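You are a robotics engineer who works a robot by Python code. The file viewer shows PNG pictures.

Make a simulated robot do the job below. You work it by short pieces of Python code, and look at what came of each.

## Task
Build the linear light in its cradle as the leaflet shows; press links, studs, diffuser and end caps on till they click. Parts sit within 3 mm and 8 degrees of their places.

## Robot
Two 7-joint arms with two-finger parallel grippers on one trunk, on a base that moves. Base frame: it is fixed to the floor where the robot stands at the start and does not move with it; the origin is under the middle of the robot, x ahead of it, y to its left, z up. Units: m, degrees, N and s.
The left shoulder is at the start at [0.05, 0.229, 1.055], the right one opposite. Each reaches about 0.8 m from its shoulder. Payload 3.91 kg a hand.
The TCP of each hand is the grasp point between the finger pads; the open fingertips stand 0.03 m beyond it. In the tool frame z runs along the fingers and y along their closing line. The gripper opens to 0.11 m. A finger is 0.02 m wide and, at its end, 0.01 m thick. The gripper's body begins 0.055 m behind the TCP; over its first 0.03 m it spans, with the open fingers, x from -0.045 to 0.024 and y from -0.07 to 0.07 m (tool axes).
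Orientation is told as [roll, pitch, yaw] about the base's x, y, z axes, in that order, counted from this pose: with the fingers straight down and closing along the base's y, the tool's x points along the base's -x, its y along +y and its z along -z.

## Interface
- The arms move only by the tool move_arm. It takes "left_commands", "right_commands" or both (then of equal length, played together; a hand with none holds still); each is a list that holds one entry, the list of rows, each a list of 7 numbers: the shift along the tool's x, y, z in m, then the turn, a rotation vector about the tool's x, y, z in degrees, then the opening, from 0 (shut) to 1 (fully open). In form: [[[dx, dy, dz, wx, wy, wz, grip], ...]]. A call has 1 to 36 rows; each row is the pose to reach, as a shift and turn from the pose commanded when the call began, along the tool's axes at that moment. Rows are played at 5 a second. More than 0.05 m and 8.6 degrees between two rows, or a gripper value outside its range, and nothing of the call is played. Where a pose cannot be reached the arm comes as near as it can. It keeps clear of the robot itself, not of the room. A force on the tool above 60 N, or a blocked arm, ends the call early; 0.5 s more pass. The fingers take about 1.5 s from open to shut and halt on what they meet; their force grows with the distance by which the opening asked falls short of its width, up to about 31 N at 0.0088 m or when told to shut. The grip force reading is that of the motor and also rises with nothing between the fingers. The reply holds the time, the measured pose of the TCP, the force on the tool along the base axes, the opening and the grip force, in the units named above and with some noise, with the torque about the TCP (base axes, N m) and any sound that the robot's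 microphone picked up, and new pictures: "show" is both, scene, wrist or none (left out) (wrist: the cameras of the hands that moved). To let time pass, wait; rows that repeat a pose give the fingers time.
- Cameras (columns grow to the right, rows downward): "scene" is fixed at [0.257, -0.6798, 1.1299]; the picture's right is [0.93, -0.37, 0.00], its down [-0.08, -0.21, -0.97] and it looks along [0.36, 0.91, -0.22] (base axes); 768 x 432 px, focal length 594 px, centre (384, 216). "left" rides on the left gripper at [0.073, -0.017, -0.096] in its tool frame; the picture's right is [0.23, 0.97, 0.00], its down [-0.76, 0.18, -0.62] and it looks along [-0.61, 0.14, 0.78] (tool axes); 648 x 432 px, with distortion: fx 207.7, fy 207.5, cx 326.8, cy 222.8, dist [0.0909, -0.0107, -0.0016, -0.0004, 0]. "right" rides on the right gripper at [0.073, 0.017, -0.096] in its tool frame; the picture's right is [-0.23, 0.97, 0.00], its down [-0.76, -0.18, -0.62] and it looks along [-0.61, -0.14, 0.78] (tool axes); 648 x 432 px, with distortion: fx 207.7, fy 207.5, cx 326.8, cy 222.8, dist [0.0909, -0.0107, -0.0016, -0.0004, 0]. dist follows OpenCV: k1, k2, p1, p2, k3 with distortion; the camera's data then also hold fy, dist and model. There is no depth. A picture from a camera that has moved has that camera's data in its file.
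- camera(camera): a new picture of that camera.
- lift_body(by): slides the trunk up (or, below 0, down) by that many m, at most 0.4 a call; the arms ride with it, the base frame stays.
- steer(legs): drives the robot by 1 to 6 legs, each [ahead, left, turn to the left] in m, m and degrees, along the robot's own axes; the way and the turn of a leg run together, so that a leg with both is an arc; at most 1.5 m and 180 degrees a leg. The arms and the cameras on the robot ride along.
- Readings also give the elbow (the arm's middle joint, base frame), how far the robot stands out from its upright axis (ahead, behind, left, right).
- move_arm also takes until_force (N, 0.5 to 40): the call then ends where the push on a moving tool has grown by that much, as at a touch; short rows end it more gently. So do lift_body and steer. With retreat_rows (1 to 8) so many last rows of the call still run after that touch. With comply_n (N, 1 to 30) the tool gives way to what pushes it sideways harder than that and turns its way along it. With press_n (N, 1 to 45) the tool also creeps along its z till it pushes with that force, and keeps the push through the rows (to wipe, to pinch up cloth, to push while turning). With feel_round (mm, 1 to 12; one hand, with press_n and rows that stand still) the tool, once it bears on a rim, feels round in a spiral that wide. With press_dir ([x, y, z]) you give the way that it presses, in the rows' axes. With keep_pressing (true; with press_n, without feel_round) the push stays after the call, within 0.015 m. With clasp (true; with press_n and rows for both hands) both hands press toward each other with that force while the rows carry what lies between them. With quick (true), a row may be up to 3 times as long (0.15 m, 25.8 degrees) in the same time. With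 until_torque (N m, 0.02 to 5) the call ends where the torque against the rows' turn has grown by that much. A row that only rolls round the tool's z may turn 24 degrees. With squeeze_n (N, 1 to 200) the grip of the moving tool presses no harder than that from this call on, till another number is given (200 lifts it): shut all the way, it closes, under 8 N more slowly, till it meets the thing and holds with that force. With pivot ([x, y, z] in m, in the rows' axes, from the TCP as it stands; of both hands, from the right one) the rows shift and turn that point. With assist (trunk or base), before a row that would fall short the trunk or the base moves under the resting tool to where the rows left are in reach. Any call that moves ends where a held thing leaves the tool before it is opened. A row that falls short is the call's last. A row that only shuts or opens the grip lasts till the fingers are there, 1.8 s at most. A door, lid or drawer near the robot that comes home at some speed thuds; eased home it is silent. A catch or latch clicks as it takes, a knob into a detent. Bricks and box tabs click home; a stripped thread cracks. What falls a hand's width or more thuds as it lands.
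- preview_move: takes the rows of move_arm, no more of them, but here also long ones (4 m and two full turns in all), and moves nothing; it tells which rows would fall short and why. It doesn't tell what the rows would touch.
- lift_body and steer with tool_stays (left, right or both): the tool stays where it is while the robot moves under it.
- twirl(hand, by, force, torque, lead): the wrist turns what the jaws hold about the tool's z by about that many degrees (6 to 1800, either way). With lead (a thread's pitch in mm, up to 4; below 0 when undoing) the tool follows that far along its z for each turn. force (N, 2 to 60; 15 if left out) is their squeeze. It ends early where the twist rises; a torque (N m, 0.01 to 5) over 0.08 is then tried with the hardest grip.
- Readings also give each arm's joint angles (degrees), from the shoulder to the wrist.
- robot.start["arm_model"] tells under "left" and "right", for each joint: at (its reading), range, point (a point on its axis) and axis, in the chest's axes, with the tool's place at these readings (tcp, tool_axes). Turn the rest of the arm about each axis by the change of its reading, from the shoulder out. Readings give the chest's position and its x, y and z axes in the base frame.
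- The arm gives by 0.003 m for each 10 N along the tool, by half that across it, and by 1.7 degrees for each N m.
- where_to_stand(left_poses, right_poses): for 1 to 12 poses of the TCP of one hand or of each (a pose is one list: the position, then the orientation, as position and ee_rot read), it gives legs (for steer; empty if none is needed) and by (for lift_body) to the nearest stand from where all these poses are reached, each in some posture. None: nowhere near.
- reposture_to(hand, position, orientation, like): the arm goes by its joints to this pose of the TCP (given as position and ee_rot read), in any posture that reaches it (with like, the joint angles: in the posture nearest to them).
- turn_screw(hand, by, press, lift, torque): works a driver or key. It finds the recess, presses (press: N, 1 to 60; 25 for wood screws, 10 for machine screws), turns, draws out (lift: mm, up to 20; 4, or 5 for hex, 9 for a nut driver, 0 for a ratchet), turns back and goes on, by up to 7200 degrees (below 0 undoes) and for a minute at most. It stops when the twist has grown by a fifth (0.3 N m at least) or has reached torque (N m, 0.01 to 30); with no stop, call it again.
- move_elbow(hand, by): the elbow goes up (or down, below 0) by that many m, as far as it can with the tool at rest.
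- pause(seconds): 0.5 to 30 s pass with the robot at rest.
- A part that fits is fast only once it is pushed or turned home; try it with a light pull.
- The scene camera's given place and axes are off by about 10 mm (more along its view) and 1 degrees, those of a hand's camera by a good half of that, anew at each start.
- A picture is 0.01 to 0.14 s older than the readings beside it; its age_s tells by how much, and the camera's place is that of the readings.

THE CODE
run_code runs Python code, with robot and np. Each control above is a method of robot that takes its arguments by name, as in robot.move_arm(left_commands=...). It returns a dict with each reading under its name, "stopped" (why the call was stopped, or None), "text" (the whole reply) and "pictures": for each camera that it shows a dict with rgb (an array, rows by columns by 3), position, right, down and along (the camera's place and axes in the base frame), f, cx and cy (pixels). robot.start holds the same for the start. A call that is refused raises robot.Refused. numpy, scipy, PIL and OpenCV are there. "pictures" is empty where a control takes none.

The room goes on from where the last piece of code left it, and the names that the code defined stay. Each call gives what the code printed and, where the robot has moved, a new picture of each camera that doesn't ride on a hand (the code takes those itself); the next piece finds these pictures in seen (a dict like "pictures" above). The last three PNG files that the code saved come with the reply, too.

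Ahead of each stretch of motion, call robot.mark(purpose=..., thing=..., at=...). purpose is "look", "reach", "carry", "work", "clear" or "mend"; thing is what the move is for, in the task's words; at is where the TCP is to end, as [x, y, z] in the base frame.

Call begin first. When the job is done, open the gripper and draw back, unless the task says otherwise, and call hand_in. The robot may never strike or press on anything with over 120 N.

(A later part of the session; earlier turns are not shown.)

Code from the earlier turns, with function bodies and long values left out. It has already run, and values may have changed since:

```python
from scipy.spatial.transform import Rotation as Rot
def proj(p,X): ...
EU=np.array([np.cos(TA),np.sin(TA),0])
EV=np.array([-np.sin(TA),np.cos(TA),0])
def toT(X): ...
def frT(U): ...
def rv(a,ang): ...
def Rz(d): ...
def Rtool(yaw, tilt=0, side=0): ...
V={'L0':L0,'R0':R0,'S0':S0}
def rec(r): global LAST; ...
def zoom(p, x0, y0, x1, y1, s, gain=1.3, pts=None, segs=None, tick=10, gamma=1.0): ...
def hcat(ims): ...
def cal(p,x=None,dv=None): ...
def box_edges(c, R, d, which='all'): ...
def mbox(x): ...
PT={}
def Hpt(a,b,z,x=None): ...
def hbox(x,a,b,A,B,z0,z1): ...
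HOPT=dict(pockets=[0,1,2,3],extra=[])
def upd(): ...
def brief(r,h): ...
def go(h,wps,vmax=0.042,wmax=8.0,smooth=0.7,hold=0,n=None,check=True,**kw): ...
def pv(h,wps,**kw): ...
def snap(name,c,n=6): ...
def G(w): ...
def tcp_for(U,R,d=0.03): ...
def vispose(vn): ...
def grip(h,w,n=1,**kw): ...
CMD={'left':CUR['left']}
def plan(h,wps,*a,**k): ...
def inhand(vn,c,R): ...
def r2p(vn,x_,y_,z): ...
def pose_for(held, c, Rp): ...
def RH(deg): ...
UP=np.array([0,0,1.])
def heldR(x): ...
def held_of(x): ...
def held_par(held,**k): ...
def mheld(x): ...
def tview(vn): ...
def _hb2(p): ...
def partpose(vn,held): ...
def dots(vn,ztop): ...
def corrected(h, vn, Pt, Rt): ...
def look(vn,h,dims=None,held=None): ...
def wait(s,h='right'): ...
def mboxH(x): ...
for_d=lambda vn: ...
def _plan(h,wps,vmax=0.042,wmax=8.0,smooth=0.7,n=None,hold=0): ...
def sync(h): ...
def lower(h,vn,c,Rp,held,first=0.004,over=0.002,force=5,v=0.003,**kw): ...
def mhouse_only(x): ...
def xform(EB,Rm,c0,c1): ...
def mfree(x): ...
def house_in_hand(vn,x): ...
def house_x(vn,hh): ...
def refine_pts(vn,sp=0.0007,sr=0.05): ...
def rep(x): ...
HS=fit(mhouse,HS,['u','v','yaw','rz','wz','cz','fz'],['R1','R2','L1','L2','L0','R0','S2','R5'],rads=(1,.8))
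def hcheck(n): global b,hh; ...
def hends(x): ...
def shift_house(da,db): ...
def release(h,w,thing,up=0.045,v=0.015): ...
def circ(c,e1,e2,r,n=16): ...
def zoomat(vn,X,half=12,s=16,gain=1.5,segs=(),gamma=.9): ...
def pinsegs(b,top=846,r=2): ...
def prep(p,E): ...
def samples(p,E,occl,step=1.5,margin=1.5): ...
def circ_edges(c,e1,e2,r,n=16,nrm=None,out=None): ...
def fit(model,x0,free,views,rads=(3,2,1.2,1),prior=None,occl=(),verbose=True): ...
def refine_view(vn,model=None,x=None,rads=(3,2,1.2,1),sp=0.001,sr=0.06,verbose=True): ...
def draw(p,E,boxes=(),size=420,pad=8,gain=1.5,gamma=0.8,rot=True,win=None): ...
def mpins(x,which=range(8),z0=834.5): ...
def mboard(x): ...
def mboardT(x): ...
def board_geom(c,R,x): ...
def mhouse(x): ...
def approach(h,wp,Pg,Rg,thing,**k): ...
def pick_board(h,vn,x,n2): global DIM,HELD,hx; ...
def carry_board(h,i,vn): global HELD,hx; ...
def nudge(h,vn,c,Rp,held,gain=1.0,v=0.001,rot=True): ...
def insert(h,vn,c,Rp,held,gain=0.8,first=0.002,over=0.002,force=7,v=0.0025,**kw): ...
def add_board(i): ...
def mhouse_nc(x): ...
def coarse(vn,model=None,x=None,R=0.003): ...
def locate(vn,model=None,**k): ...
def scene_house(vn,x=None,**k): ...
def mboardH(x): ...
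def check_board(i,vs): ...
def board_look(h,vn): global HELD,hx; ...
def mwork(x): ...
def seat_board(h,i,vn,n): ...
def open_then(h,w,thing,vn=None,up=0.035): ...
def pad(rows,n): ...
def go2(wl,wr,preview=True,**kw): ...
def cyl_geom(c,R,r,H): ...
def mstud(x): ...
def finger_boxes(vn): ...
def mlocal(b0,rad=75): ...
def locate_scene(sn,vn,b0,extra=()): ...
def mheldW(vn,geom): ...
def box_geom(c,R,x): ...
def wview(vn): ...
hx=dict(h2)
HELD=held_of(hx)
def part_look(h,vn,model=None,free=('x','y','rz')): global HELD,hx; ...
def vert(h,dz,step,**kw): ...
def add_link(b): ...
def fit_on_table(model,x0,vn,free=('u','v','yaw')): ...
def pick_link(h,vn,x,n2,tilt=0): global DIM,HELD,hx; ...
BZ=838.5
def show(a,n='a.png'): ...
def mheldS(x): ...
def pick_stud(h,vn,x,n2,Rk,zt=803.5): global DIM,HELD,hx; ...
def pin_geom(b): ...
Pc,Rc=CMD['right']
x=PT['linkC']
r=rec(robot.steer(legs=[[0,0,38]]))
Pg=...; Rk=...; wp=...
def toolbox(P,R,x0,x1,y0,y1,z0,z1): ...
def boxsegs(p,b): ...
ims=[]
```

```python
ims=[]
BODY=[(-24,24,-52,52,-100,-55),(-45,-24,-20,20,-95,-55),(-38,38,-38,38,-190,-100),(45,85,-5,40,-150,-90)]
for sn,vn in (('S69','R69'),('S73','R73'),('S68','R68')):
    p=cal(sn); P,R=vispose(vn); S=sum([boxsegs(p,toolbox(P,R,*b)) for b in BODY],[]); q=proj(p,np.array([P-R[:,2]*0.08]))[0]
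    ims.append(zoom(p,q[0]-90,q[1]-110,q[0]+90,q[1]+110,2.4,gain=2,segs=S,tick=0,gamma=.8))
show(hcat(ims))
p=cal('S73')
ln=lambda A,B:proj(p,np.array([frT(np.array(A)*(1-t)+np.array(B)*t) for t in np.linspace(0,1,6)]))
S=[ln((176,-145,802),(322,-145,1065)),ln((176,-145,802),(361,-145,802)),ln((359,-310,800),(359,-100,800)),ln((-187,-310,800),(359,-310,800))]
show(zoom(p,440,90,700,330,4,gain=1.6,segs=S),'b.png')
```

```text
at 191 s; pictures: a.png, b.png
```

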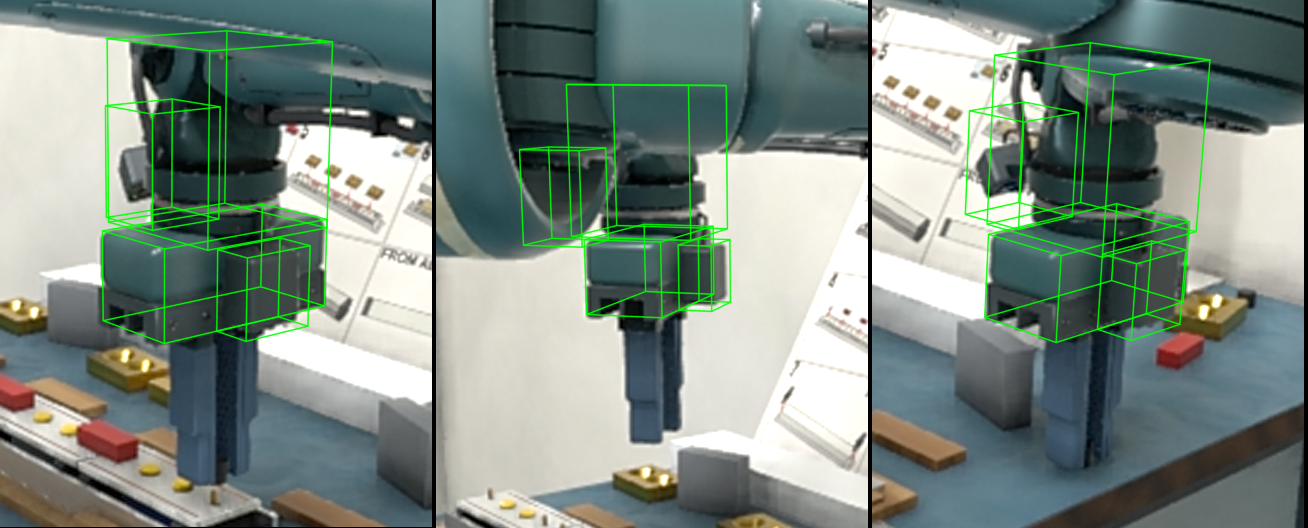

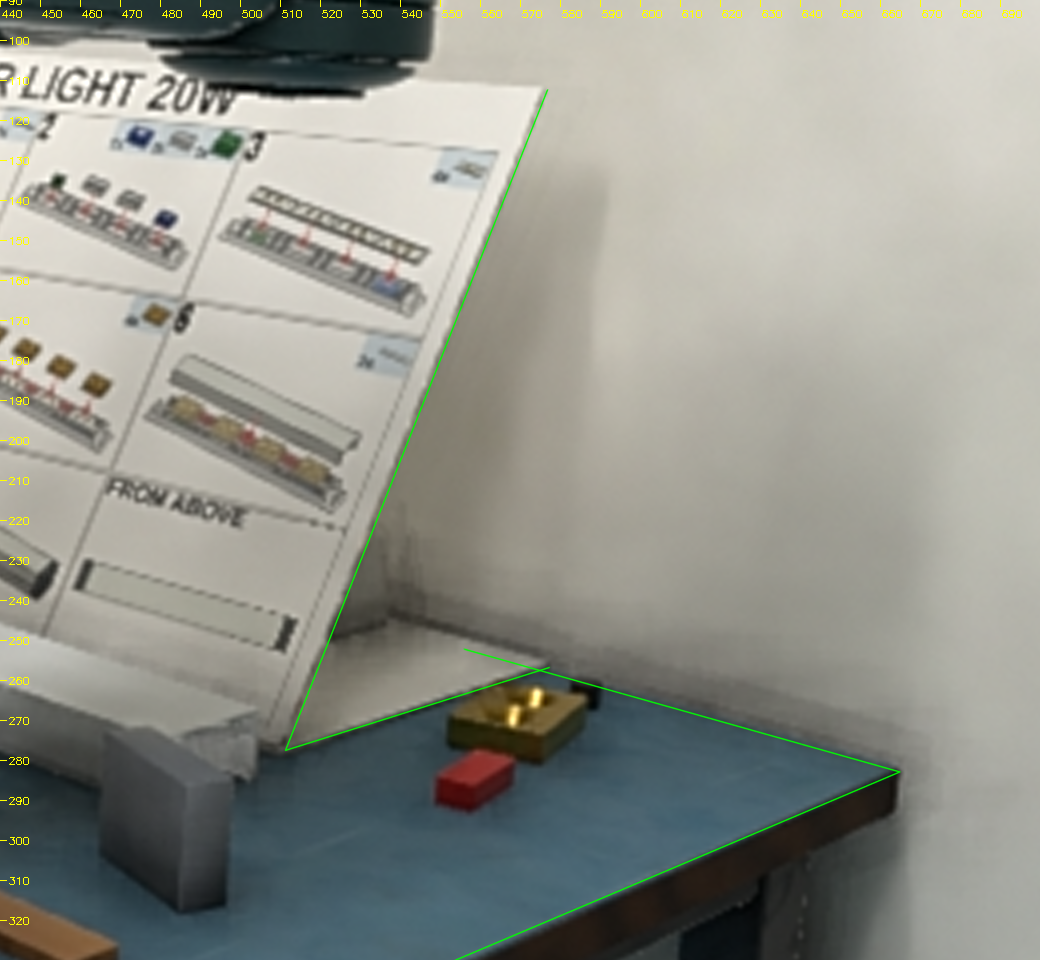

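```python
def hand_pts(h,w,step=6):
    sg=1 if h=='right' else -1; B=[(-24,24,-max(52,w/2+17),max(52,w/2+17),-100,-55),(-45,-24,-20,20,-95,-55),(50,90,-5*sg,40*sg,-135,-88)]
    for s in (1,-1): B+=[(-10,10,s*w/2,s*(w/2+10),8,30),(-12,12,s*w/2,s*(w/2+16),-55,8)]
    out=[]
    for x0,x1,y0,y1,z0,z1 in B:
        g=[np.linspace(a,b,max(2,int(abs(b-a)/step)+1)) for a,b in ((x0,x1),(y0,y1),(z0,z1))]; out.append(np.stack(np.meshgrid(*g),-1).reshape(-1,3))
    for z in np.arange(-100,-260,-10): out.append(np.array([[(40 if z>-170 else 50)*np.cos(a),(40 if z>-170 else 50)*np.sin(a),z] for a in np.linspace(0,6.28,24)]))
    return np.vstack(out)/1000
def tbox(u,v,yaw,L,W,z0,z1): return (frT([u,v,(z0+z1)/2]),Rz(17+yaw),np.array([L,W,z1-z0])/1000)
OBS={'leaf':(frT([249+3,65,933]),Rz(17)@rv([0,1,0],np.radians(29)),np.array([8,420,302])/1000),'wall':tbox(430,0,0,100,2000,0,2000),'table':tbox(86,0,0,546,620,770,800),'foot':tbox(268,65,0,185,420,800,804)}
for k in ('reflA','reflB','reflC','reflD','cap1','cap2','diff'): q=PT[k]; OBS[k]=tbox(q['u'],q['v'],q['yaw'],q['L'],q['W'],800,800.5+q['H'])
OBS['studB']=tbox(327.6,-185.2,0,14,14,800,811.5)
def bdist(X,b):
    d=np.abs((X-b[0])@b[1])-b[2]/2; return np.linalg.norm(np.maximum(d,0),axis=1)+np.minimum(d.max(1),0)
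def clear(h,P,R,w,skip=(),lim=40):
    X=P+hand_pts(h,w)@R.T; o={k:round(float(bdist(X,b).min()*1000),1) for k,b in OBS.items() if k not in skip}; return {k:v for k,v in o.items() if v<lim}
def clear_path(h,wp,skip=(),lim=30,**k):
    rows=plan(h,wp,**k); P,R=CMD[h]; o={}
    for r in rows:
        for n,v in clear(h,P+R@r[:3],R@Rot.from_rotvec(r[3:6],degrees=True).as_matrix(),r[6]*110,skip,lim).items(): o[n]=min(v,o.get(n,99))
    return o
x=PT['linkC']; Rk=Rtool(x['yaw']); Pg=tcp_for([x['u'],x['v'],804],Rk)
wp=[(Pg+UP*0.075-EU*0.03,Rk,G(28)),(Pg+UP*0.040,Rk,None,0.02),(Pg+UP*0.022,Rk,None,0.006)]
cl=clear_path('right',wp+[(Pg,Rk,None)]); print(cl)
assert min(v for k,v in cl.items() if k!='table')>10
r=approach('right',wp,Pg,Rk,'link')
snap('R74','right')
xl=fit_on_table(mbox,x,'R74'); xsB=fit_on_table(mstud,PT['studB'],'R74',free=('u','v'))
show(hcat([draw('R74',*mbox(xl)),np.clip(V['R74']['rgb'][::-1,::-1]*1.4,0,255).astype(np.uint8)]))
```

```text
{'table': 4.0, 'leaf': 22.8}
16 every row is in reach
t=194.8 stop=None right T=[ 197.6 -221.4  855.7] rpy=[-0.06 -0.01 11.78] F=[0.3, -1.0, 0.0] tq=[0.0, 0.0, -0.01] open=0.0269 gf=0.1 q=[68.3, 85.4, -85.6, 82.7, -89.6, 72.7, -153.6]
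   | right joints allow a turn about the tool's z of: [320.0, -10.0]
   err vs cmd mm [-0.5 -0.3 -0.3] deg [-0.05 -0.02 -0.03]
{'u': '198.18~0.14', 'v': '-221.38~0.05', 'yaw': '11.60~0.23', 'z0': '801.77~0.30'} n 113 rms 0.19
Traceback (most recent call last):
  File "code96", line 28, in <module>
    xl=fit_on_table(mbox,x,'R74'); xsB=fit_on_table(mstud,PT['studB'],'R74',free=('u','v'))
                                       ~~~~~~~~~~~~^^^^^^^^^^^^^^^^^^^^^^^^^^^^^^^^^^^^^^^^
  File "code80", line 5, in fit_on_table
    x=fit(model,dict(x0,u=x0['u']+du,v=x0['v']+dv),list(free),[vn],rads=(2.5,1.5,1),verbose=False)
  File "code60", line 44, in fit
    s=least_squares(res,[x[k] for k in free],x_scale=1.0,max_nfev=20); x.update(zip(free,[float(v) for v in s.x]))
  File "code60", line 42, in res
    out=np.concatenate(out); c=0.25*rad; out=np.sign(out)*c*np.sqrt(np.log1p((out/c)**2))/0.3
ValueError: need at least one array to concatenate
at 195 s; pictures: scene
```

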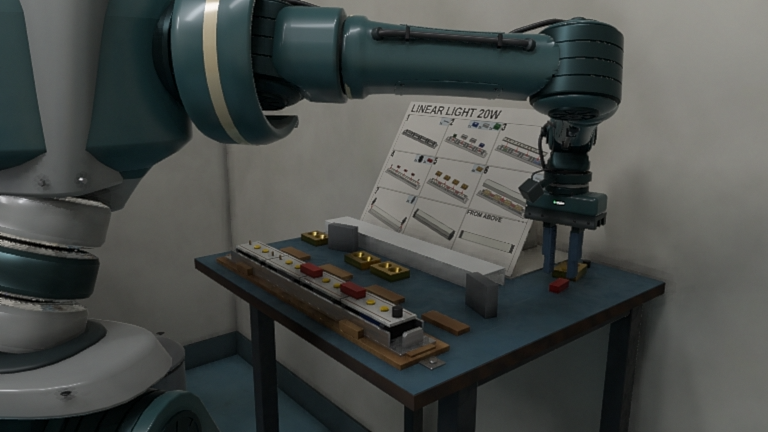

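```python
pick_link('right','R74',xl,'R75')
show(hcat([draw(tview('R75'),*mheld(hx)),np.clip(V['R74']['rgb'][::-1,::-1]*1.4,0,255).astype(np.uint8)]))
Pw,Rw=pose_for(HELD,Hpt(0,105,851),RH(-90)); Pc,Rc=CMD['right']
wp=[(Pc+UP*0.025,Rc,None,0.015),(Pc+UP*0.075-EU*0.04,None,None),(np.r_[(0.15*Pc+0.85*Pw)[:2],Pw[2]+0.035],None,None),(Pw+UP*0.022,Rw,None,0.03),(Pw,Rw,None,0.005)]
r=pv('right',wp); print(clear_path('right',wp))
```

```text
t=196.4 stop=None right T=[ 198.2 -220.8  833.5] rpy=[ 0.01  0.05 11.78] F=[-1.1, 0.3, -0.3] tq=[0.02, -0.01, -0.01] open=0.0269 gf=0.0 q=[66.1, 83.9, -86.6, 80.8, -89.3, 69.5, -154.1]
   | right joints allow a turn about the tool's z of: [320.0, -10.0]
   err vs cmd mm [-0.3  0.1 -1.4] deg [0.02 0.04 0.2 ]
t=197.1 stop=None right T=[ 198.2 -220.8  833.4] rpy=[ 0.    0.06 11.78] F=[-0.4, -0.2, 0.2] tq=[-0.01, -0.03, 0.02] open=0.0153 gf=30.6 q=[66.1, 83.8, -86.7, 80.7, -89.3, 69.5, -154.1]
   | left_mean force: [-0.19, -0.18, -0.12]
   | right_mean force: [-0.03, -0.09, -0.25]
   | right joints allow a turn about the tool's z of: [320.0, -10.0]
   err vs cmd mm [-0.4  0.1 -1.4] deg [0.01 0.04 0.2 ]
{'u': '196.90~0.14', 'v': '-220.23~0.08', 'yaw': '12.00~0.27', 'z0': '801.81~0.26'} n 80 rms 0.13
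{'x': np.float64(1.18), 'y': np.float64(0.1), 'z': np.float64(32.15), 'rx': np.float64(0.11), 'ry': np.float64(-0.08), 'rz': np.float64(-0.18)}
31 every row is in reach
{'leaf': 23.2, 'table': 8.1}
at 197 s; pictures: scene, a.png
```

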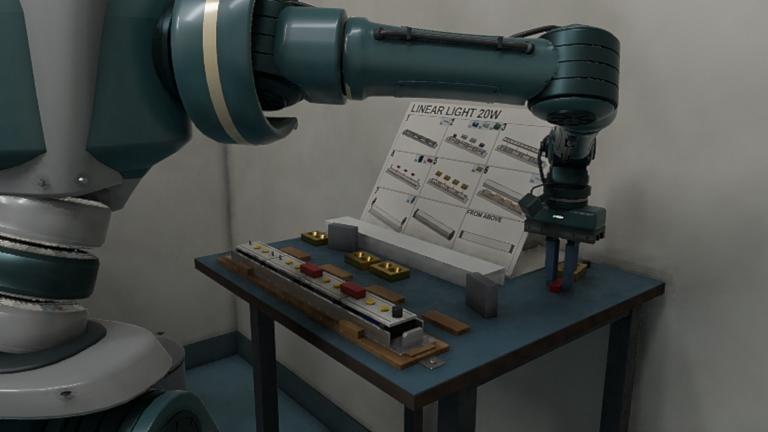

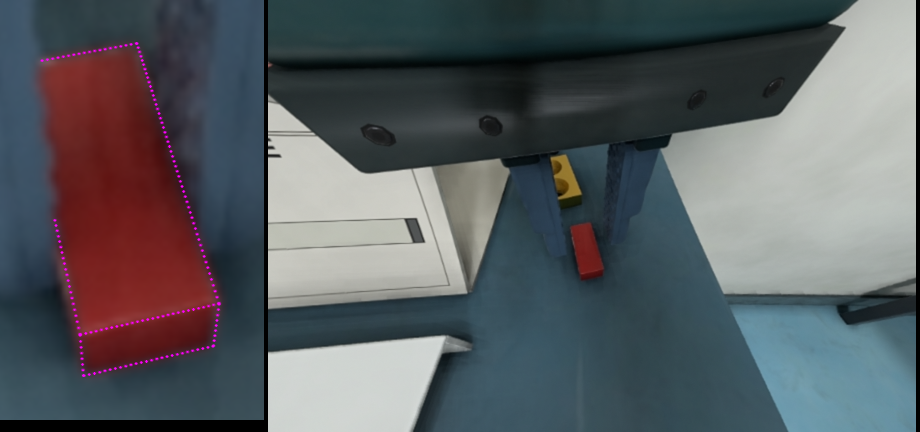

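```python
print(np.round(np.array(plan('right',wp))[:,:6]*[1e3,1e3,1e3,1,1,1],0))
```

```text
[[  0.   0.  -5.   0.   0.   0.]
 [  3.   1. -20.   0.   0.   0.]
 [ 16.   4. -43.   0.   0.   0.]
 [ 37.  16. -66.   0.   0.   0.]
 [ 59.  43. -75.   0.   0.   0.]
 [ 80.  77. -77.   0.   0.   0.]
 [101. 113. -78.   0.   0.   0.]
 [122. 148. -79.   0.   0.   0.]
 [142. 183. -80.   0.   0.   0.]
 [163. 218. -81.  -0.  -0.   0.]
 [184. 253. -82.  -0.  -0.   0.]
 [204. 286. -83.  -0.  -0.   0.]
 [217. 309. -83.  -0.  -0.   4.]
 [223. 318. -83.  -0.  -0.  10.]
 [226. 323. -82.  -0.  -0.  18.]
 [229. 327. -81.  -0.  -0.  26.]
 [232. 331. -80.  -0.  -0.  33.]
 [235. 336. -79.  -0.  -0.  41.]
 [238. 340. -78.  -0.  -0.  49.]
 [241. 344. -77.  -0.  -0.  57.]
 [244. 348. -76.  -0.  -0.  65.]
 [247. 353. -75.  -0.  -0.  72.]
 [250. 357. -74.  -0.  -0.  80.]
 [253. 361. -73.  -0.  -0.  88.]
 [256. 365. -71.  -0.  -0.  95.]
 [257. 368. -69.  -0.  -0. 100.]
 [258. 368. -65.  -0.  -0. 101.]
 [258. 368. -60.  -0.  -0. 101.]
 [258. 368. -55.  -0.  -0. 101.]
 [258. 368. -51.  -0.  -0. 101.]
 [258. 368. -49.  -0.  -0. 101.]]
at 197 s; pictures: none, as the robot has not moved
```

```python
def slerp(Ra,Rb,f): return Ra@Rot.from_rotvec(Rot.from_matrix(Ra.T@Rb).as_rotvec()*f).as_matrix()
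wp=[(Pc+UP*0.025,Rc,None,0.015),(Pc+UP*0.072-EU*0.045,slerp(Rc,Rw,.08),None),(np.r_[(0.12*Pc+0.88*Pw)[:2],Pw[2]+0.035],slerp(Rc,Rw,.9),None),(Pw+UP*0.022,Rw,None,0.03),(Pw,Rw,None,0.005)]
r=pv('right',wp); cl=clear_path('right',wp); print(cl); assert 'every row' in r['text'] and min(v for k,v in cl.items() if k!='table')>12
robot.mark(purpose='carry',thing='link',at=list(Pw-UP*0.012))
go('right',wp)
c,e=part_look('right','R76')
snap('S76','scene'); locate_scene('S76','R76',105)
geomL=lambda c,R,x:(lambda b:(box_edges(*b),[b]))((c+R[:,2]*x['H']/2000,R,np.array([x['L'],x['W'],x['H']])/1000))
h2=fit(mheldW('R76',geomL),hx,['x','y','z','rz'],[wview('R76'),'S76'],rads=(1.5,1,.8),occl=finger_boxes('R76'))
print(partpose('R76',held_of(h2)))
show(hcat([draw(wview('R76'),*mheldW('R76',geomL)(h2)),draw('S76',*mheldW('R76',geomL)(h2),pad=20),draw('R76',*mwork(HS),size=500)]))
```

```text
22 every row is in reach
{'leaf': 23.2, 'table': 8.1}
t=201.8 stop=None right T=[-129.    88.9  883.5] rpy=[  0.12  -0.14 -89.61] F=[0.3, -0.4, 0.7] tq=[-0.01, 0.03, 0.01] open=0.0153 gf=31.7 q=[69.5, 41.2, -84.0, 125.8, -107.0, 92.9, 34.0]
   | right joints allow a turn about the tool's z of: [140.0, -210.0]
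   err vs cmd mm [0.7 1.4 0.3] deg [-0.22 -0.01 -0.18]
{'x': '1.21~0.07', 'y': '0.41~0.05', 'rz': '-0.39~0.20'} n 101 rms 0.14
R76 dv mm [ 0.28 -0.29 -1.28] deg [-0.027 -0.038 -0.107] sd [0.19 0.2  0.12] n 469
part [  1.44 105.95 850.48] [  0.06  -0.22 -90.03]
S76 dv mm [ 0.11 -0.06  0.15] deg [-0.  0. -0.] sd [0.27 0.92 0.32] n 215
{'x': '0.40~0.14', 'y': '0.11~0.07', 'z': '33.63~0.21', 'rz': '-0.44~0.20'} n 97 rms 0.13
(array([  1.1396, 105.1434, 849.0102]), array([  0.0578,  -0.2187, -89.9871]))
at 202 s; pictures: scene, a.png
```

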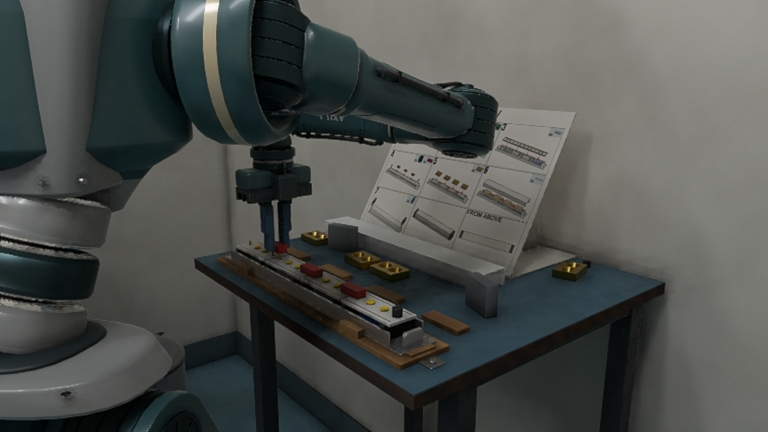

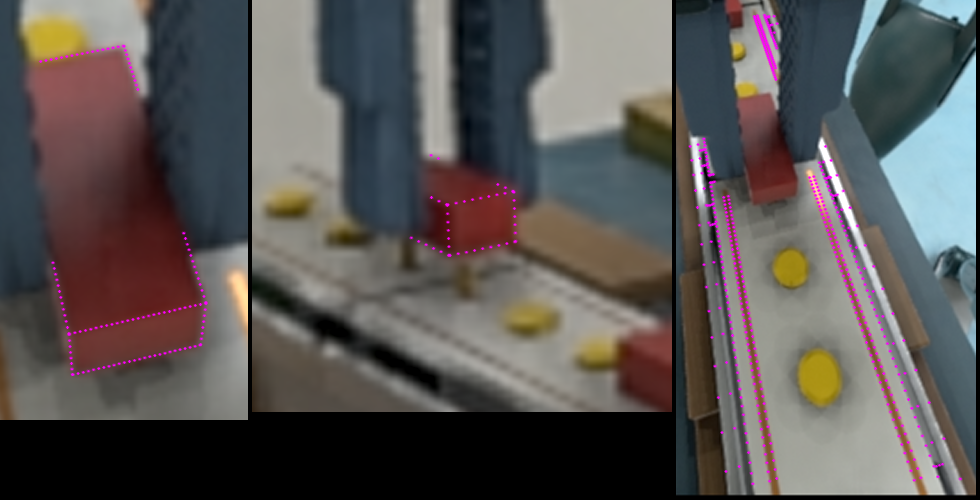

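```python
hx=h2; HELD=held_of(hx)
r=insert('right','R76',Hpt(0,105.04,BZ),RH(-90),HELD,0.9,first=0.0015,force=6)
c,e=part_look('right','R77')
```

```text
t=204.1 stop=stopped in row 8 (right hand): the force on the tool changed by as much as was asked; the commanded pose now lies on the row's line, as far along as the tool got right T=[-129.8   89.1  872.4] rpy=[ -0.02   0.28 -89.53] F=[-3.4, 2.6, -1.0] tq=[-0.06, -0.02, -0.04] open=0.0153 gf=31.3 q=[68.2, 41.4, -84.8, 125.5, -108.7, 91.5, 33.5]
   | right joints allow a turn about the tool's z of: [150.0, -210.0]
   | heard: snap
   | stopped in row 8 (right hand): the force on the tool changed by as much as was asked; the commanded pose now lies on the row's line, as far along as the tool got
   err vs cmd mm [0.9 1.8 1.8] deg [-0.    0.08 -0.09]
{'x': '0.48~0.06', 'y': '0.05~0.06', 'rz': '-0.41~0.21'} n 101 rms 0.11
R77 dv mm [-0.18 -0.91 -0.7 ] deg [ 0.022 -0.005 -0.103] sd [0.17 0.2  0.11] n 436
part [ -0.08 105.5  838.54] [ -0.08   0.26 -89.93]
at 204 s; pictures: scene
```

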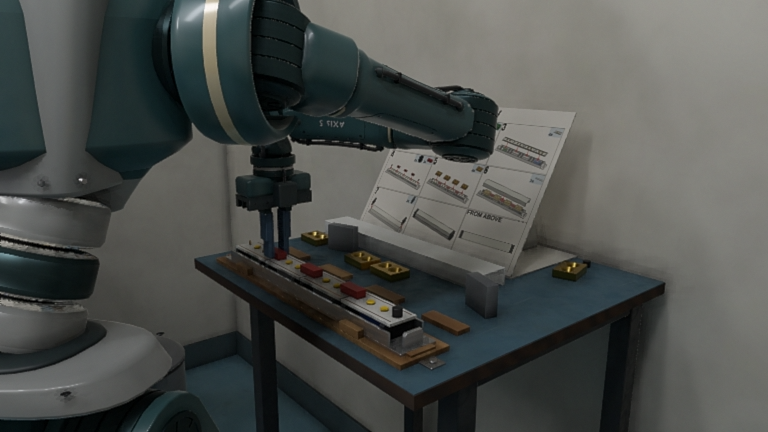

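```python
robot.mark(purpose='work',thing='link',at=list(CMD['right'][0]))
r=vert('right',-0.006,0.0015,until_force=12)
r=vert('right',0.003,0.0006,until_force=1.6)
c,e=part_look('right','R78')
x=PT['studB']
def stud_grasp(x,yaw,tilt):
    Rk=Rtool(yaw,tilt); t=np.radians(tilt); off=min(7,tilt*.25)
    # stud axis crosses the fingertip's edge 'off' mm from its middle toward the low corner
    U=frT([x['u'],x['v'],802.0+(10-off)*np.sin(t)]); return U-Rk[:,0]*off/1000-Rk[:,2]*0.03,Rk
for yaw in (0,15,30,45,60):
    for tilt in (15,20,25,30,35):
        Pg,Rk=stud_grasp(x,yaw,tilt); print(yaw,tilt,clear('right',Pg,Rk,26,skip=('studB','table')),end=' ')
        rows=[[*map(float,CMD['right'][1].T@(Pg-CMD['right'][0])),*map(float,Rot.from_matrix(CMD['right'][1].T@Rk).as_rotvec(degrees=True)),0.25]]
        print(robot.preview_move(right_commands=[rows])['text'][:160])
```

```text
t=205.7 stop=stopped in row 4 (right hand): the force on the tool changed by as much as was asked; the commanded pose now lies on the row's line, as far along as the tool got right T=[-129.8   89.1  872.4] rpy=[ -0.     0.24 -89.53] F=[-1.6, 1.3, 0.1] tq=[-0.09, 0.01, 0.0] open=0.0153 gf=31.6 q=[68.2, 41.4, -84.7, 125.4, -108.7, 91.6, 33.5]
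   | right joints allow a turn about the tool's z of: [150.0, -210.0]
   | stopped in row 4 (right hand): the force on the tool changed by as much as was asked; the commanded pose now lies on the row's line, as far along as the tool got
   err vs cmd mm [-0.1  0.   6. ] deg [-0.04 -0.02  0.  ]
t=206.7 stop=stopped in row 2 (right hand): the force on the tool changed by as much as was asked; the commanded pose now lies on the row's line, as far along as the tool got right T=[-129.8   89.1  872.5] rpy=[  0.     0.25 -89.52] F=[-3.0, 2.2, 0.8] tq=[-0.12, 0.0, -0.01] open=0.0153 gf=30.7 q=[68.1, 41.4, -84.7, 125.4, -108.7, 91.6, 33.5]
   | right joints allow a turn about the tool's z of: [150.0, -210.0]
   | stopped in row 2 (right hand): the force on the tool changed by as much as was asked; the commanded pose now lies on the row's line, as far along as the tool got
   err vs cmd mm [ 0.  0. -3.] deg [ 0.01 -0.    0.  ]
{'x': '0.50~0.06', 'y': '0.08~0.06', 'rz': '-0.38~0.22'} n 101 rms 0.1
R78 dv mm [-0.22 -0.88 -0.75] deg [ 0.012 -0.012 -0.099] sd [0.17 0.19 0.11] n 438
part [ -0.06 105.55 838.54] [ -0.04   0.21 -89.96]
0 15 {'leaf': -1.7, 'wall': 27.3, 'foot': 17.2, 'reflD': 14.5} every row is in reach
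0 20 {'leaf': -0.6, 'wall': 34.4, 'foot': 17.2, 'reflD': 13.7} every row is in reach
0 25 {'leaf': 0.2, 'wall': 37.6, 'foot': 17.2, 'reflD': 12.9} every row is in reach
0 30 {'leaf': 0.2, 'wall': 37.6, 'foot': 17.2, 'reflD': 11.7} every row is in reach
0 35 {'leaf': 0.2, 'wall': 38.4, 'foot': 17.2, 'reflD': 10.1} every row is in reach
15 15 {'leaf': 3.2, 'wall': 22.9, 'foot': 14.9, 'reflD': 17.2} every row is in reach
15 20 {'leaf': 7.5, 'wall': 29.9, 'foot': 15.2, 'reflD': 16.5} every row is in reach
15 25 {'leaf': 7.6, 'wall': 32.2, 'foot': 15.6, 'reflD': 15.7} every row is in reach
15 30 {'leaf': 7.8, 'wall': 32.2, 'foot': 16.3, 'reflD': 14.6} every row is in reach
15 35 {'leaf': 7.6, 'wall': 33.0, 'foot': 16.8, 'reflD': 12.9} every row is in reach
30 15 {'leaf': 15.0, 'wall': 20.6, 'foot': 14.0, 'reflD': 11.9} right hand would fall short: row 1 (row 1: joint 7 at its end (1 is at the shoulder); short by 0.03 m and 7.0 degrees; another posture of the arm reaches the la
30 20 {'leaf': 19.2, 'wall': 26.8, 'foot': 14.1, 'reflD': 11.1} right hand would fall short: row 1 (row 1: joint 7 at its end (1 is at the shoulder); short by 0.023 m and 5.0 degrees; another posture of the arm reaches the l
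30 25 {'leaf': 18.9, 'wall': 28.1, 'foot': 14.5, 'reflD': 10.2} right hand would fall short: row 1 (row 1: joint 7 at its end (1 is at the shoulder); short by 0.018 m and 4.0 degrees; another posture of the arm reaches the l
30 30 {'leaf': 18.2, 'wall': 28.1, 'foot': 15.2, 'reflD': 8.9} right hand would fall short: row 1 (row 1: joint 7 at its end (1 is at the shoulder); short by 0.013 m and 3.0 degrees; another posture of the arm reaches the l
30 35 {'leaf': 20.3, 'wall': 28.8, 'foot': 16.4, 'reflD': 7.1} right hand would fall short: row 1 (row 1: joint 7 at its end (1 is at the shoulder); short by 0.01 m and 2.0 degrees; another posture of the arm reaches the la
45 15 {'leaf': 24.7, 'wall': 12.2, 'foot': 14.9, 'reflD': 8.9} right hand would fall short: row 1 (row 1: joint 7 at its end (1 is at the shoulder); short by 0.062 m and 16.0 degrees; another posture of the arm reaches the 
45 20 {'leaf': 23.8, 'wall': 16.9, 'foot': 14.8, 'reflD': 8.0} right hand would fall short: row 1 (row 1: joint 7 at its end (1 is at the shoulder); short by 0.06 m and 15.0 degrees; another posture of the arm reaches the l
45 25 {'leaf': 26.1, 'wall': 21.6, 'foot': 15.0, 'reflD': 7.1} right hand would fall short: row 1 (row 1: joint 7 at its end (1 is at the shoulder); short by 0.058 m and 14.0 degrees; another posture of the arm reaches the 
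45 30 {'leaf': 30.5, 'wall': 25.7, 'foot': 15.7, 'reflD': 5.9} right hand would fall short: row 1 (row 1: joint 7 at its end (1 is at the shoulder); short by 0.056 m and 15.0 degrees; another posture of the arm reaches the 
45 35 {'leaf': 34.6, 'wall': 26.2, 'foot': 17.0, 'reflD': 4.6} right hand would fall short: row 1 (row 1: joint 7 at its end (1 is at the shoulder); short by 0.054 m and 15.0 degrees; another posture of the arm reaches the 
60 15 {'leaf': 27.1, 'wall': 4.9, 'foot': 17.5, 'reflD': 5.9} right hand would fall short: row 1 (row 1: joint 7 at its end (1 is at the shoulder); short by 0.095 m and 27.0 degrees; another posture of the arm reaches the 
60 20 {'leaf': 32.3, 'wall': 8.2, 'foot': 17.2, 'reflD': 5.8} right hand would fall short: row 1 (row 1: joint 7 at its end (1 is at the shoulder); short by 0.094 m and 26.0 degrees; another posture of the arm reaches the 
60 25 {'leaf': 38.0, 'wall': 11.6, 'foot': 17.2, 'reflD': 5.8} right hand would fall short: row 1 (row 1: joint 7 at its end (1 is at the shoulder); short by 0.094 m and 26.0 degrees; another posture of the arm reaches the 
60 30 {'wall': 15.2, 'foot': 17.9, 'reflD': 5.5} right hand would fall short: row 1 (row 1: joint 7 at its end (1 is at the shoulder); short by 0.094 m and 26.0 degrees; another posture of the arm reaches the 
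60 35 {'wall': 19.0, 'foot': 19.2, 'reflD': 4.6} right hand would fall short: row 1 (row 1: joint 7 at its end (1 is at the shoulder); short by 0.095 m and 27.0 degrees; another posture of the arm reaches the
at 207 s; pictures: scene
```

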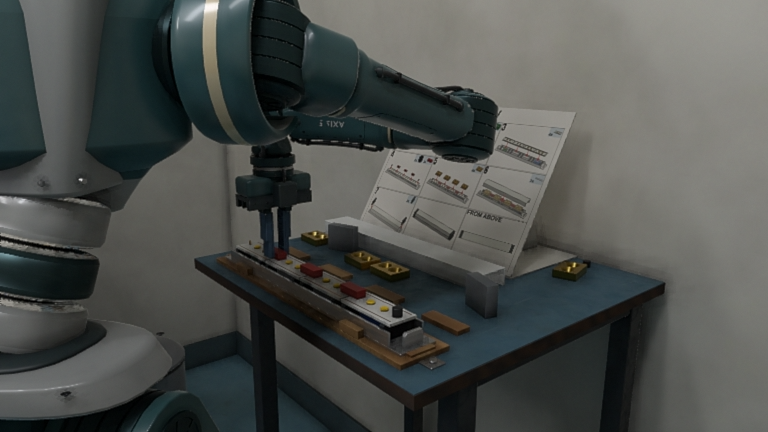

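```python
def stud_grasp(x,yaw,tilt):
    Rk=Rtool(yaw,tilt); t=np.radians(abs(tilt)); off=min(7,abs(tilt)*.25)
    U=frT([x['u'],x['v'],802.0+(10-off)*np.sin(t)]); return U-Rk[:,0]*off/1000*np.sign(tilt)-Rk[:,2]*0.03,Rk
def reach1(h,Pg,Rk):
    rows=[[*map(float,CMD[h][1].T@(Pg-CMD[h][0])),*map(float,Rot.from_matrix(CMD[h][1].T@Rk).as_rotvec(degrees=True)),0.25]]
    return robot.preview_move(**{h+'_commands':[rows]})['text']
for yaw,tilts in ((20,(15,20,25)),(24,(15,20,25)),(-160,(-25,-30,-35)),(-145,(-20,-25,-30,-35)),(-130,(-15,-20,-25,-30)),(-115,(-15,-20,-25,-30))):
    for tilt in tilts:
        Pg,Rk=stud_grasp(x,yaw,tilt); print(yaw,tilt,clear('right',Pg,Rk,26,skip=('studB','table')),reach1('right',Pg,Rk)[:130])
```

```text
20 15 {'leaf': 7.9, 'wall': 21.9, 'foot': 14.4, 'reflD': 15.5} right hand would fall short: row 1 (row 1: joint 7 at its end (1 is at the shoulder); short by 0.005 m and 1.0 degrees; another po
20 20 {'leaf': 12.1, 'wall': 28.7, 'foot': 14.6, 'reflD': 14.7} every row is in reach
20 25 {'leaf': 12.4, 'wall': 30.7, 'foot': 15.0, 'reflD': 13.9} every row is in reach
24 15 {'leaf': 11.2, 'wall': 21.3, 'foot': 14.2, 'reflD': 13.9} right hand would fall short: row 1 (row 1: joint 7 at its end (1 is at the shoulder); short by 0.015 m and 3.0 degrees; another po
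24 20 {'leaf': 15.4, 'wall': 27.9, 'foot': 14.3, 'reflD': 13.1} right hand would fall short: row 1 (row 1: joint 7 at its end (1 is at the shoulder); short by 0.009 m and 2.0 degrees; another po
24 25 {'leaf': 15.4, 'wall': 29.5, 'foot': 14.7, 'reflD': 12.3} every row is in reach
-160 -25 {'leaf': 12.4, 'wall': 3.6, 'foot': 15.0, 'reflD': 13.9} every row is in reach
-160 -30 {'leaf': 12.3, 'wall': 15.2, 'foot': 15.8, 'reflD': 12.7} every row is in reach
-160 -35 {'leaf': 11.7, 'wall': 27.6, 'foot': 16.7, 'reflD': 10.9} every row is in reach
-145 -20 {'leaf': 21.5, 'wall': -10.7, 'foot': 14.2, 'reflD': 9.7} every row is in reach
-145 -25 {'leaf': 20.7, 'wall': -1.2, 'foot': 14.5, 'reflD': 8.7} every row is in reach
-145 -30 {'leaf': 21.7, 'wall': 8.9, 'foot': 15.2, 'reflD': 7.4} every row is in reach
-145 -35 {'leaf': 25.2, 'wall': 19.8, 'foot': 16.4, 'reflD': 5.7} every row is in reach
-130 -15 {'leaf': 24.9, 'wall': -16.9, 'foot': 15.6, 'reflD': 7.8} every row is in reach
-130 -20 {'leaf': 25.8, 'wall': -9.7, 'foot': 15.4, 'reflD': 7.8} every row is in reach
-130 -25 {'leaf': 30.1, 'wall': -2.3, 'foot': 15.6, 'reflD': 6.8} every row is in reach
-130 -30 {'leaf': 34.8, 'wall': 5.6, 'foot': 16.3, 'reflD': 5.8} every row is in reach
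-115 -15 {'leaf': 29.7, 'wall': -9.3, 'foot': 18.8, 'reflD': 5.2} every row is in reach
-115 -20 {'leaf': 36.1, 'wall': -4.6, 'foot': 18.4, 'reflD': 5.1} every row is in reach
-115 -25 {'wall': 0.3, 'foot': 18.3, 'reflD': 5.0} every row is in reach
-115 -30 {'wall': 5.5, 'foot': 18.9, 'reflD': 4.7} every row is in reach
at 207 s; pictures: scene
```

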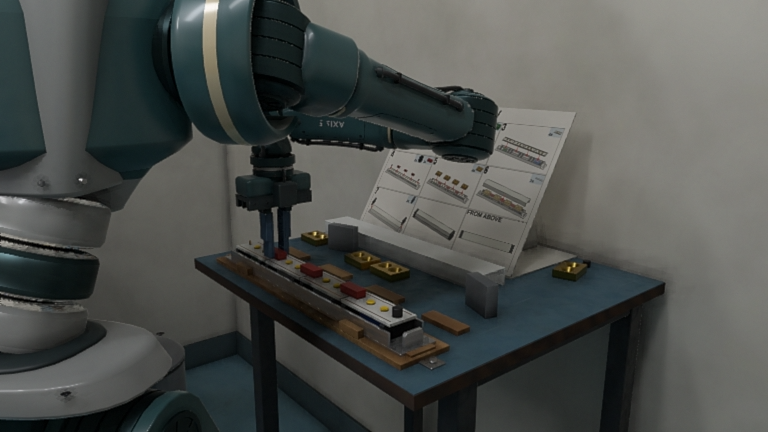

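```python
ims=[]
for vn in ('R74',):
    p=cal(vn)
    ln=lambda A,B:proj(p,np.array([frT(np.array(A)*(1-t)+np.array(B)*t) for t in np.linspace(0,1,16)]))
    S=[ln((176,-145,802),(249,-145,933)),ln((176,-145,802),(361,-145,802)),ln((176,-145,802),(176,-50,802)),ln((100,-310,800),(359,-310,800))]
    ims.append(zoom(p,150,110,560,310,3,gain=1.2,segs=S,tick=0)[::-1,::-1])
show(hcat(ims))
```

```text
at 207 s; pictures: a.png
```

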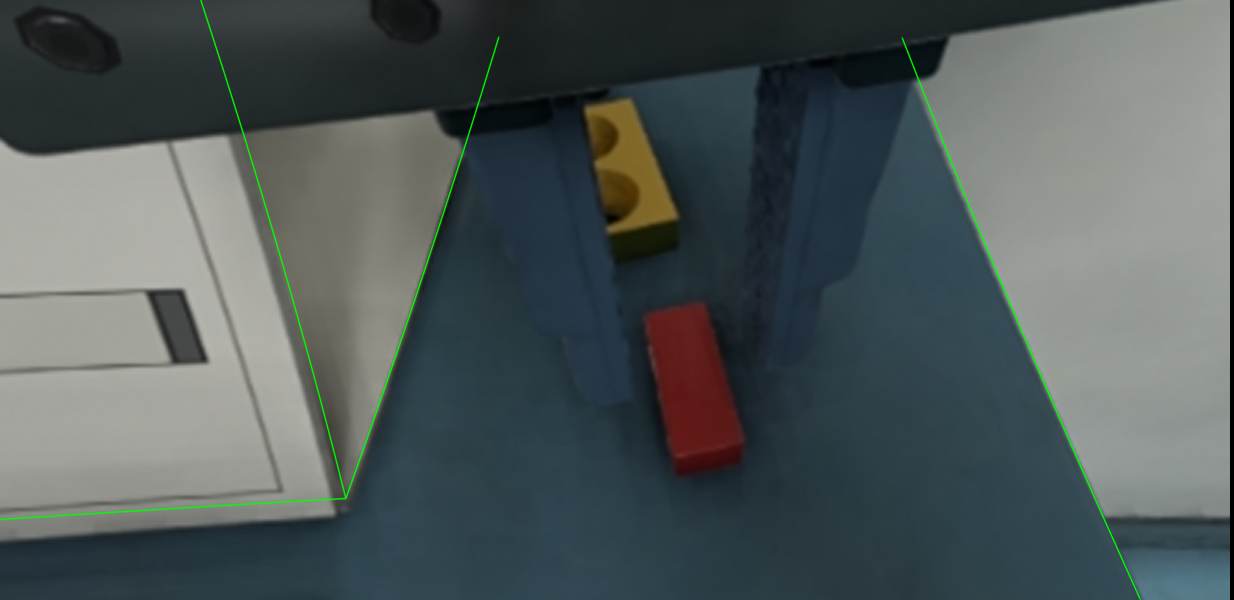

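```python
OBS['leaf']=(frT([249,65,933]),Rz(17)@rv([0,1,0],np.radians(29)),np.array([12,420,305])/1000)
Pg,Rk=stud_grasp(x,20,23)
wp=open_then('right',26,'link','R78',up=0.035); add_link(105); print(LAST['right_wrist_force'])
Pc,Rc=CMD['right']
wp+=[(frT([-100,55,930]),slerp(Rc,Rk,.08),None),(frT([140,-225,925]),slerp(Rc,Rk,.85),None),(Pg+UP*0.045-EU*0.03-EV*0.02,Rk,None),(Pg+UP*0.022,Rk,None,0.008)]
r=pv('right',wp+[(Pg,Rk,None)]); print(clear_path('right',wp+[(Pg,Rk,None)]))
```

```text
t=207.2 stop=None right T=[-128.5   88.1  871.5] rpy=[ -0.06   0.21 -89.54] F=[0.0, -0.3, 0.2] tq=[-0.04, 0.01, 0.01] open=0.0265 gf=0.1 q=[68.1, 41.5, -84.7, 125.4, -108.7, 91.6, 33.4]
   | left_mean force: [0.1, 0.0, 0.31]
   | right_mean force: [-1.23, 0.7, 0.33]
   | right joints allow a turn about the tool's z of: [150.0, -210.0]
   err vs cmd mm [ 1.3 -0.5 -0.6] deg [-0.08  0.12  0.05]
[0.0, -0.3, 0.2]
25 every row is in reach
{'leaf': 7.3, 'reflD': 14.2, 'studB': 3.8, 'table': 2.0, 'foot': 14.9}
at 207 s; pictures: scene
```

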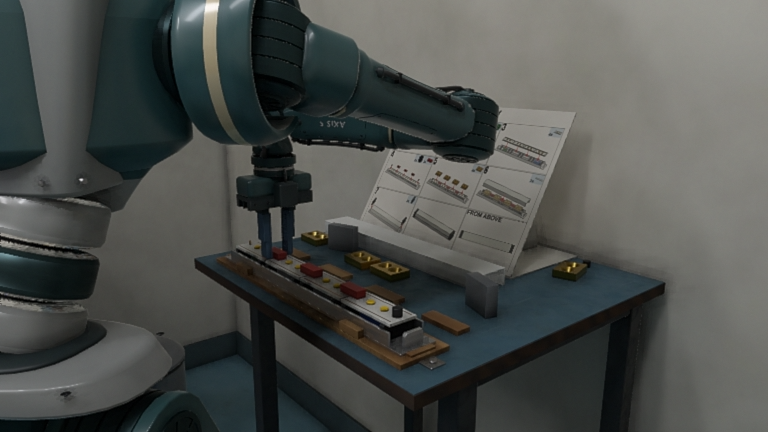

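```python
for w in wp+[(Pg,Rk,None)]: print(toT(w[0]).round(0),clear('right',w[0],w[1],26,lim=30))
wp[-2:]=[(Pg+UP*0.045-EU*0.035-EV*0.028,Rk,None),(Pg+UP*0.020-EV*0.007-EU*0.003,Rk,None,0.008)]
for w in wp[-2:]: print(toT(w[0]).round(0),clear('right',w[0],w[1],26,lim=30))
r=pv('right',wp+[(Pg,Rk,None)]); print(clear_path('right',wp),clear_path('right',wp+[(Pg,Rk,None)]))
```

```text
[-130.   89.  907.] {}
[-100.   55.  930.] {}
[ 140. -225.  925.] {}
[ 292. -207.  879.] {'leaf': 15.5}
[ 322. -187.  856.] {'leaf': 7.5, 'table': 24.0, 'foot': 28.3, 'reflD': 25.1, 'studB': 13.1}
[ 322. -187.  834.] {'leaf': 12.6, 'table': 2.0, 'foot': 14.9, 'reflD': 14.2, 'studB': 4.0}
[ 287. -215.  879.] {'leaf': 22.6}
[ 319. -194.  854.] {'leaf': 12.9, 'table': 22.0, 'reflD': 19.9, 'studB': 11.3}
26 every row is in reach
{'leaf': 12.5, 'reflD': 16.8, 'studB': 11.3, 'table': 22.0} {'leaf': 12.6, 'reflD': 14.2, 'studB': 3.1, 'table': 2.0, 'foot': 14.9}
at 207 s; pictures: scene
```

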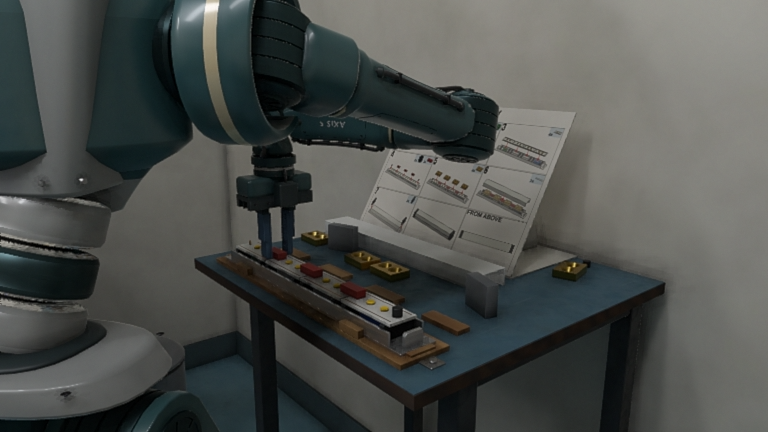

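```python
wp[2]=(wp[2][0],wp[2][1],G(29))
r=approach('right',wp,Pg,Rk,'stud')
snap('R79','right')
xs=fit_on_table(mstud,x,'R79',free=('u','v')); xD=fit_on_table(mbox,PT['reflD'],'R79')
show(hcat([draw('R79',*mstud(xs)),draw('R79',*mbox(xD)),np.clip(V['R79']['rgb'][::-1,::-1]*1.4,0,255).astype(np.uint8)]))
```

```text
26 every row is in reach
t=212.5 stop=None right T=[ 318.5 -196.9  855.1] rpy=[ -0.02 -22.76  19.6 ] F=[-0.6, 0.2, 0.6] tq=[0.0, 0.0, -0.02] open=0.0286 gf=0.0 q=[67.6, 75.7, -83.9, 64.2, -92.8, 51.1, -168.4]
   | right joints allow a turn about the tool's z of: [340.0, 0.0]
   err vs cmd mm [-0.1 -2.5  1.6] deg [-0.1   0.22 -0.41]
{'u': '327.95~0.38', 'v': '-185.28~0.13', 'z0': '800.21~0.37'} n 50 rms 0.13
{'u': '269.66~0.06', 'v': '-191.22~0.03', 'yaw': '15.98~0.06', 'z0': '800.39~0.07'} n 159 rms 0.08
at 213 s; pictures: scene, a.png
```

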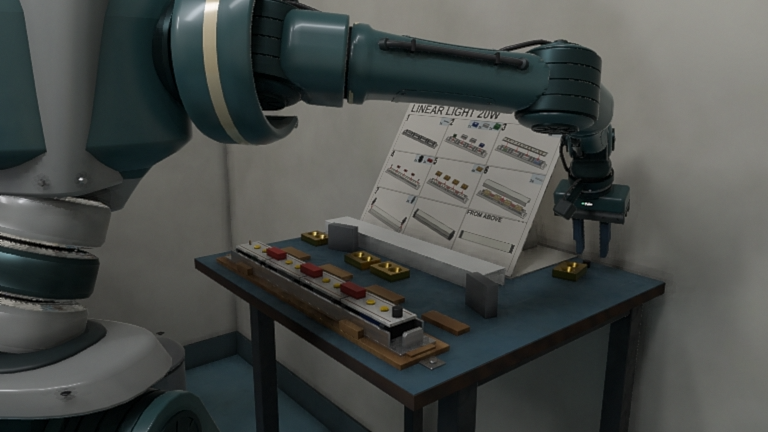

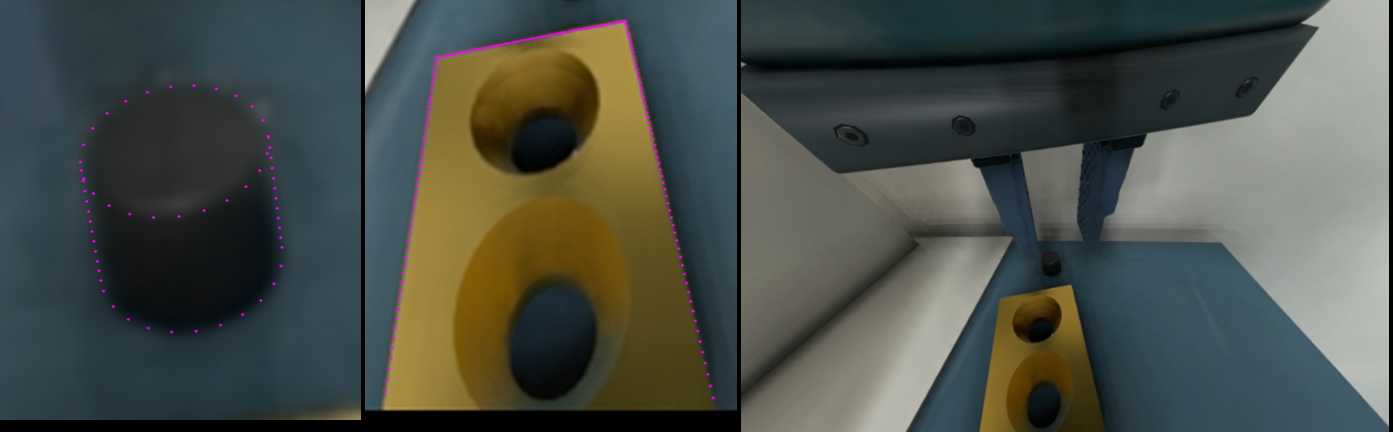

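```python
PT['reflD'].update(xD)
Pk,Rk=stud_grasp(xs,19.6,22.8); Pk=Pk+UP*0.0003
Pt,Rt=corrected('right','R79',Pk,Rk)
wp=[(Pt+UP*0.011-EV*0.002,Rt,None,0.006),(Pt,Rt,G(25),0.005)]
r=pv('right',wp); print(clear_path('right',wp)); assert 'every row' in r['text']
go('right',wp)
grip('right',0,squeeze_n=200)
snap('R80','right'); snap('S80','scene'); x2=fit_on_table(mstud,xs,'R80',free=('u','v'))
HELD=inhand('R80',frT([x2['u'],x2['v'],x2['z0']]),Rz(17+19.6)); hx=held_par(HELD,r=xs['r'],H=xs['H']); print({k:round(hx[k],2) for k in ('x','y','z','rx','ry','rz')})
DIM=(14,14,11); P,R=vispose('R80'); CMD['right']=(P,R)
show(hcat([draw('R80',*mstud(x2),pad=16),draw('S80',*mstud(x2),pad=20)]))
```

```text
6 every row is in reach
{'leaf': 10.6, 'table': 0.3, 'foot': 12.5, 'reflD': 14.5, 'studB': 1.7}
t=214.4 stop=None right T=[ 324.  -187.6  832.7] rpy=[ -0.12 -22.84  19.91] F=[0.9, 0.5, -1.1] tq=[-0.02, -0.01, -0.04] open=0.025 gf=0.1 q=[65.4, 72.2, -84.2, 60.2, -92.1, 48.5, -169.4]
   | right joints allow a turn about the tool's z of: [340.0, 0.0]
   err vs cmd mm [ 2.  -2.5  0.9] deg [-0.17  0.18 -0.08]
t=215.0 stop=None right T=[ 324.  -187.5  832.7] rpy=[ -0.11 -22.84  19.91] F=[0.5, 0.1, -0.3] tq=[-0.06, -0.01, -0.01] open=0.0128 gf=30.4 q=[65.4, 72.2, -84.2, 60.2, -92.1, 48.5, -169.4]
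   | left_mean force: [0.44, -0.27, 0.16]
   | right_mean force: [-0.02, 0.05, -0.08]
   | right joints allow a turn about the tool's z of: [340.0, 0.0]
   err vs cmd mm [ 1.9 -2.4  0.9] deg [-0.16  0.17 -0.07]
{'u': '328.78~0.50', 'v': '-184.87~0.23', 'z0': '800.33~0.38'} n 30 rms 0.08
{'x': np.float64(8.05), 'y': np.float64(0.03), 'z': np.float64(31.87), 'rx': np.float64(0.06), 'ry': np.float64(22.86), 'rz': np.float64(0.32)}
at 215 s; pictures: scene, a.png
```

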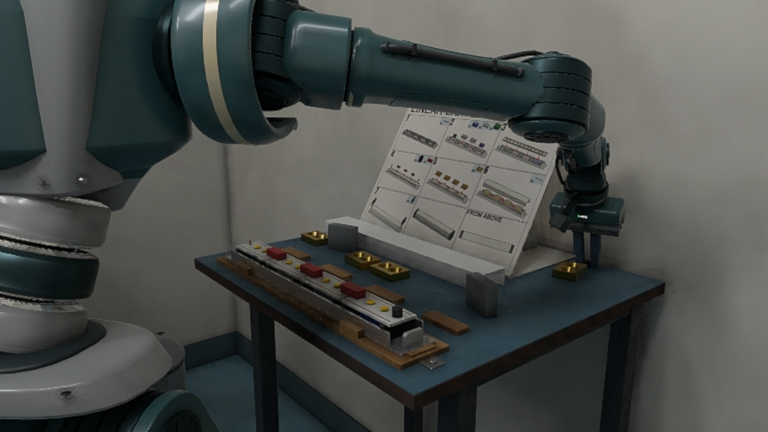

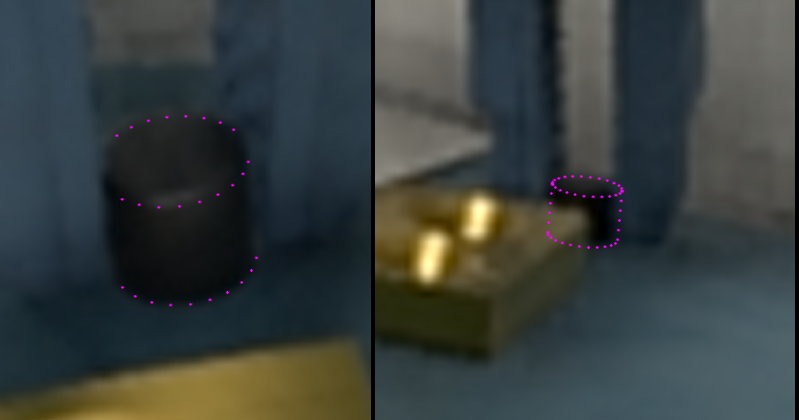

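```python
xD2=fit_on_table(mbox,xD,'R80')
# joint fit of the stud from both close views, each view shifted so that the reflector agrees
Pw,Rw=pose_for(HELD,Hpt(0,197.56,851),RH(-10)); Pc,Rc=CMD['right']
wp=[(Pc+UP*0.018-EV*0.005,Rc,None,0.012),(Pc+UP*0.05-EU*0.04-EV*0.03,Rc,None,0.025),(frT([130,-225,925]),Rc,None),(np.r_[(Pw+EU*0.025-EV*0.05)[:2],Pw[2]+0.04],slerp(Rc,Rw,.9),None),(Pw+UP*0.022,Rw,None,0.03),(Pw,Rw,None,0.005)]
r=pv('right',wp); print(clear_path('right',wp,skip=('studB',)))
```

```text
{'u': '270.21~0.07', 'v': '-190.59~0.03', 'yaw': '16.01~0.05', 'z0': '800.60~0.06'} n 169 rms 0.08
26 every row is in reach
{'leaf': 12.2, 'table': 5.1, 'foot': 27.7, 'reflD': 18.1}
at 215 s; pictures: scene
```

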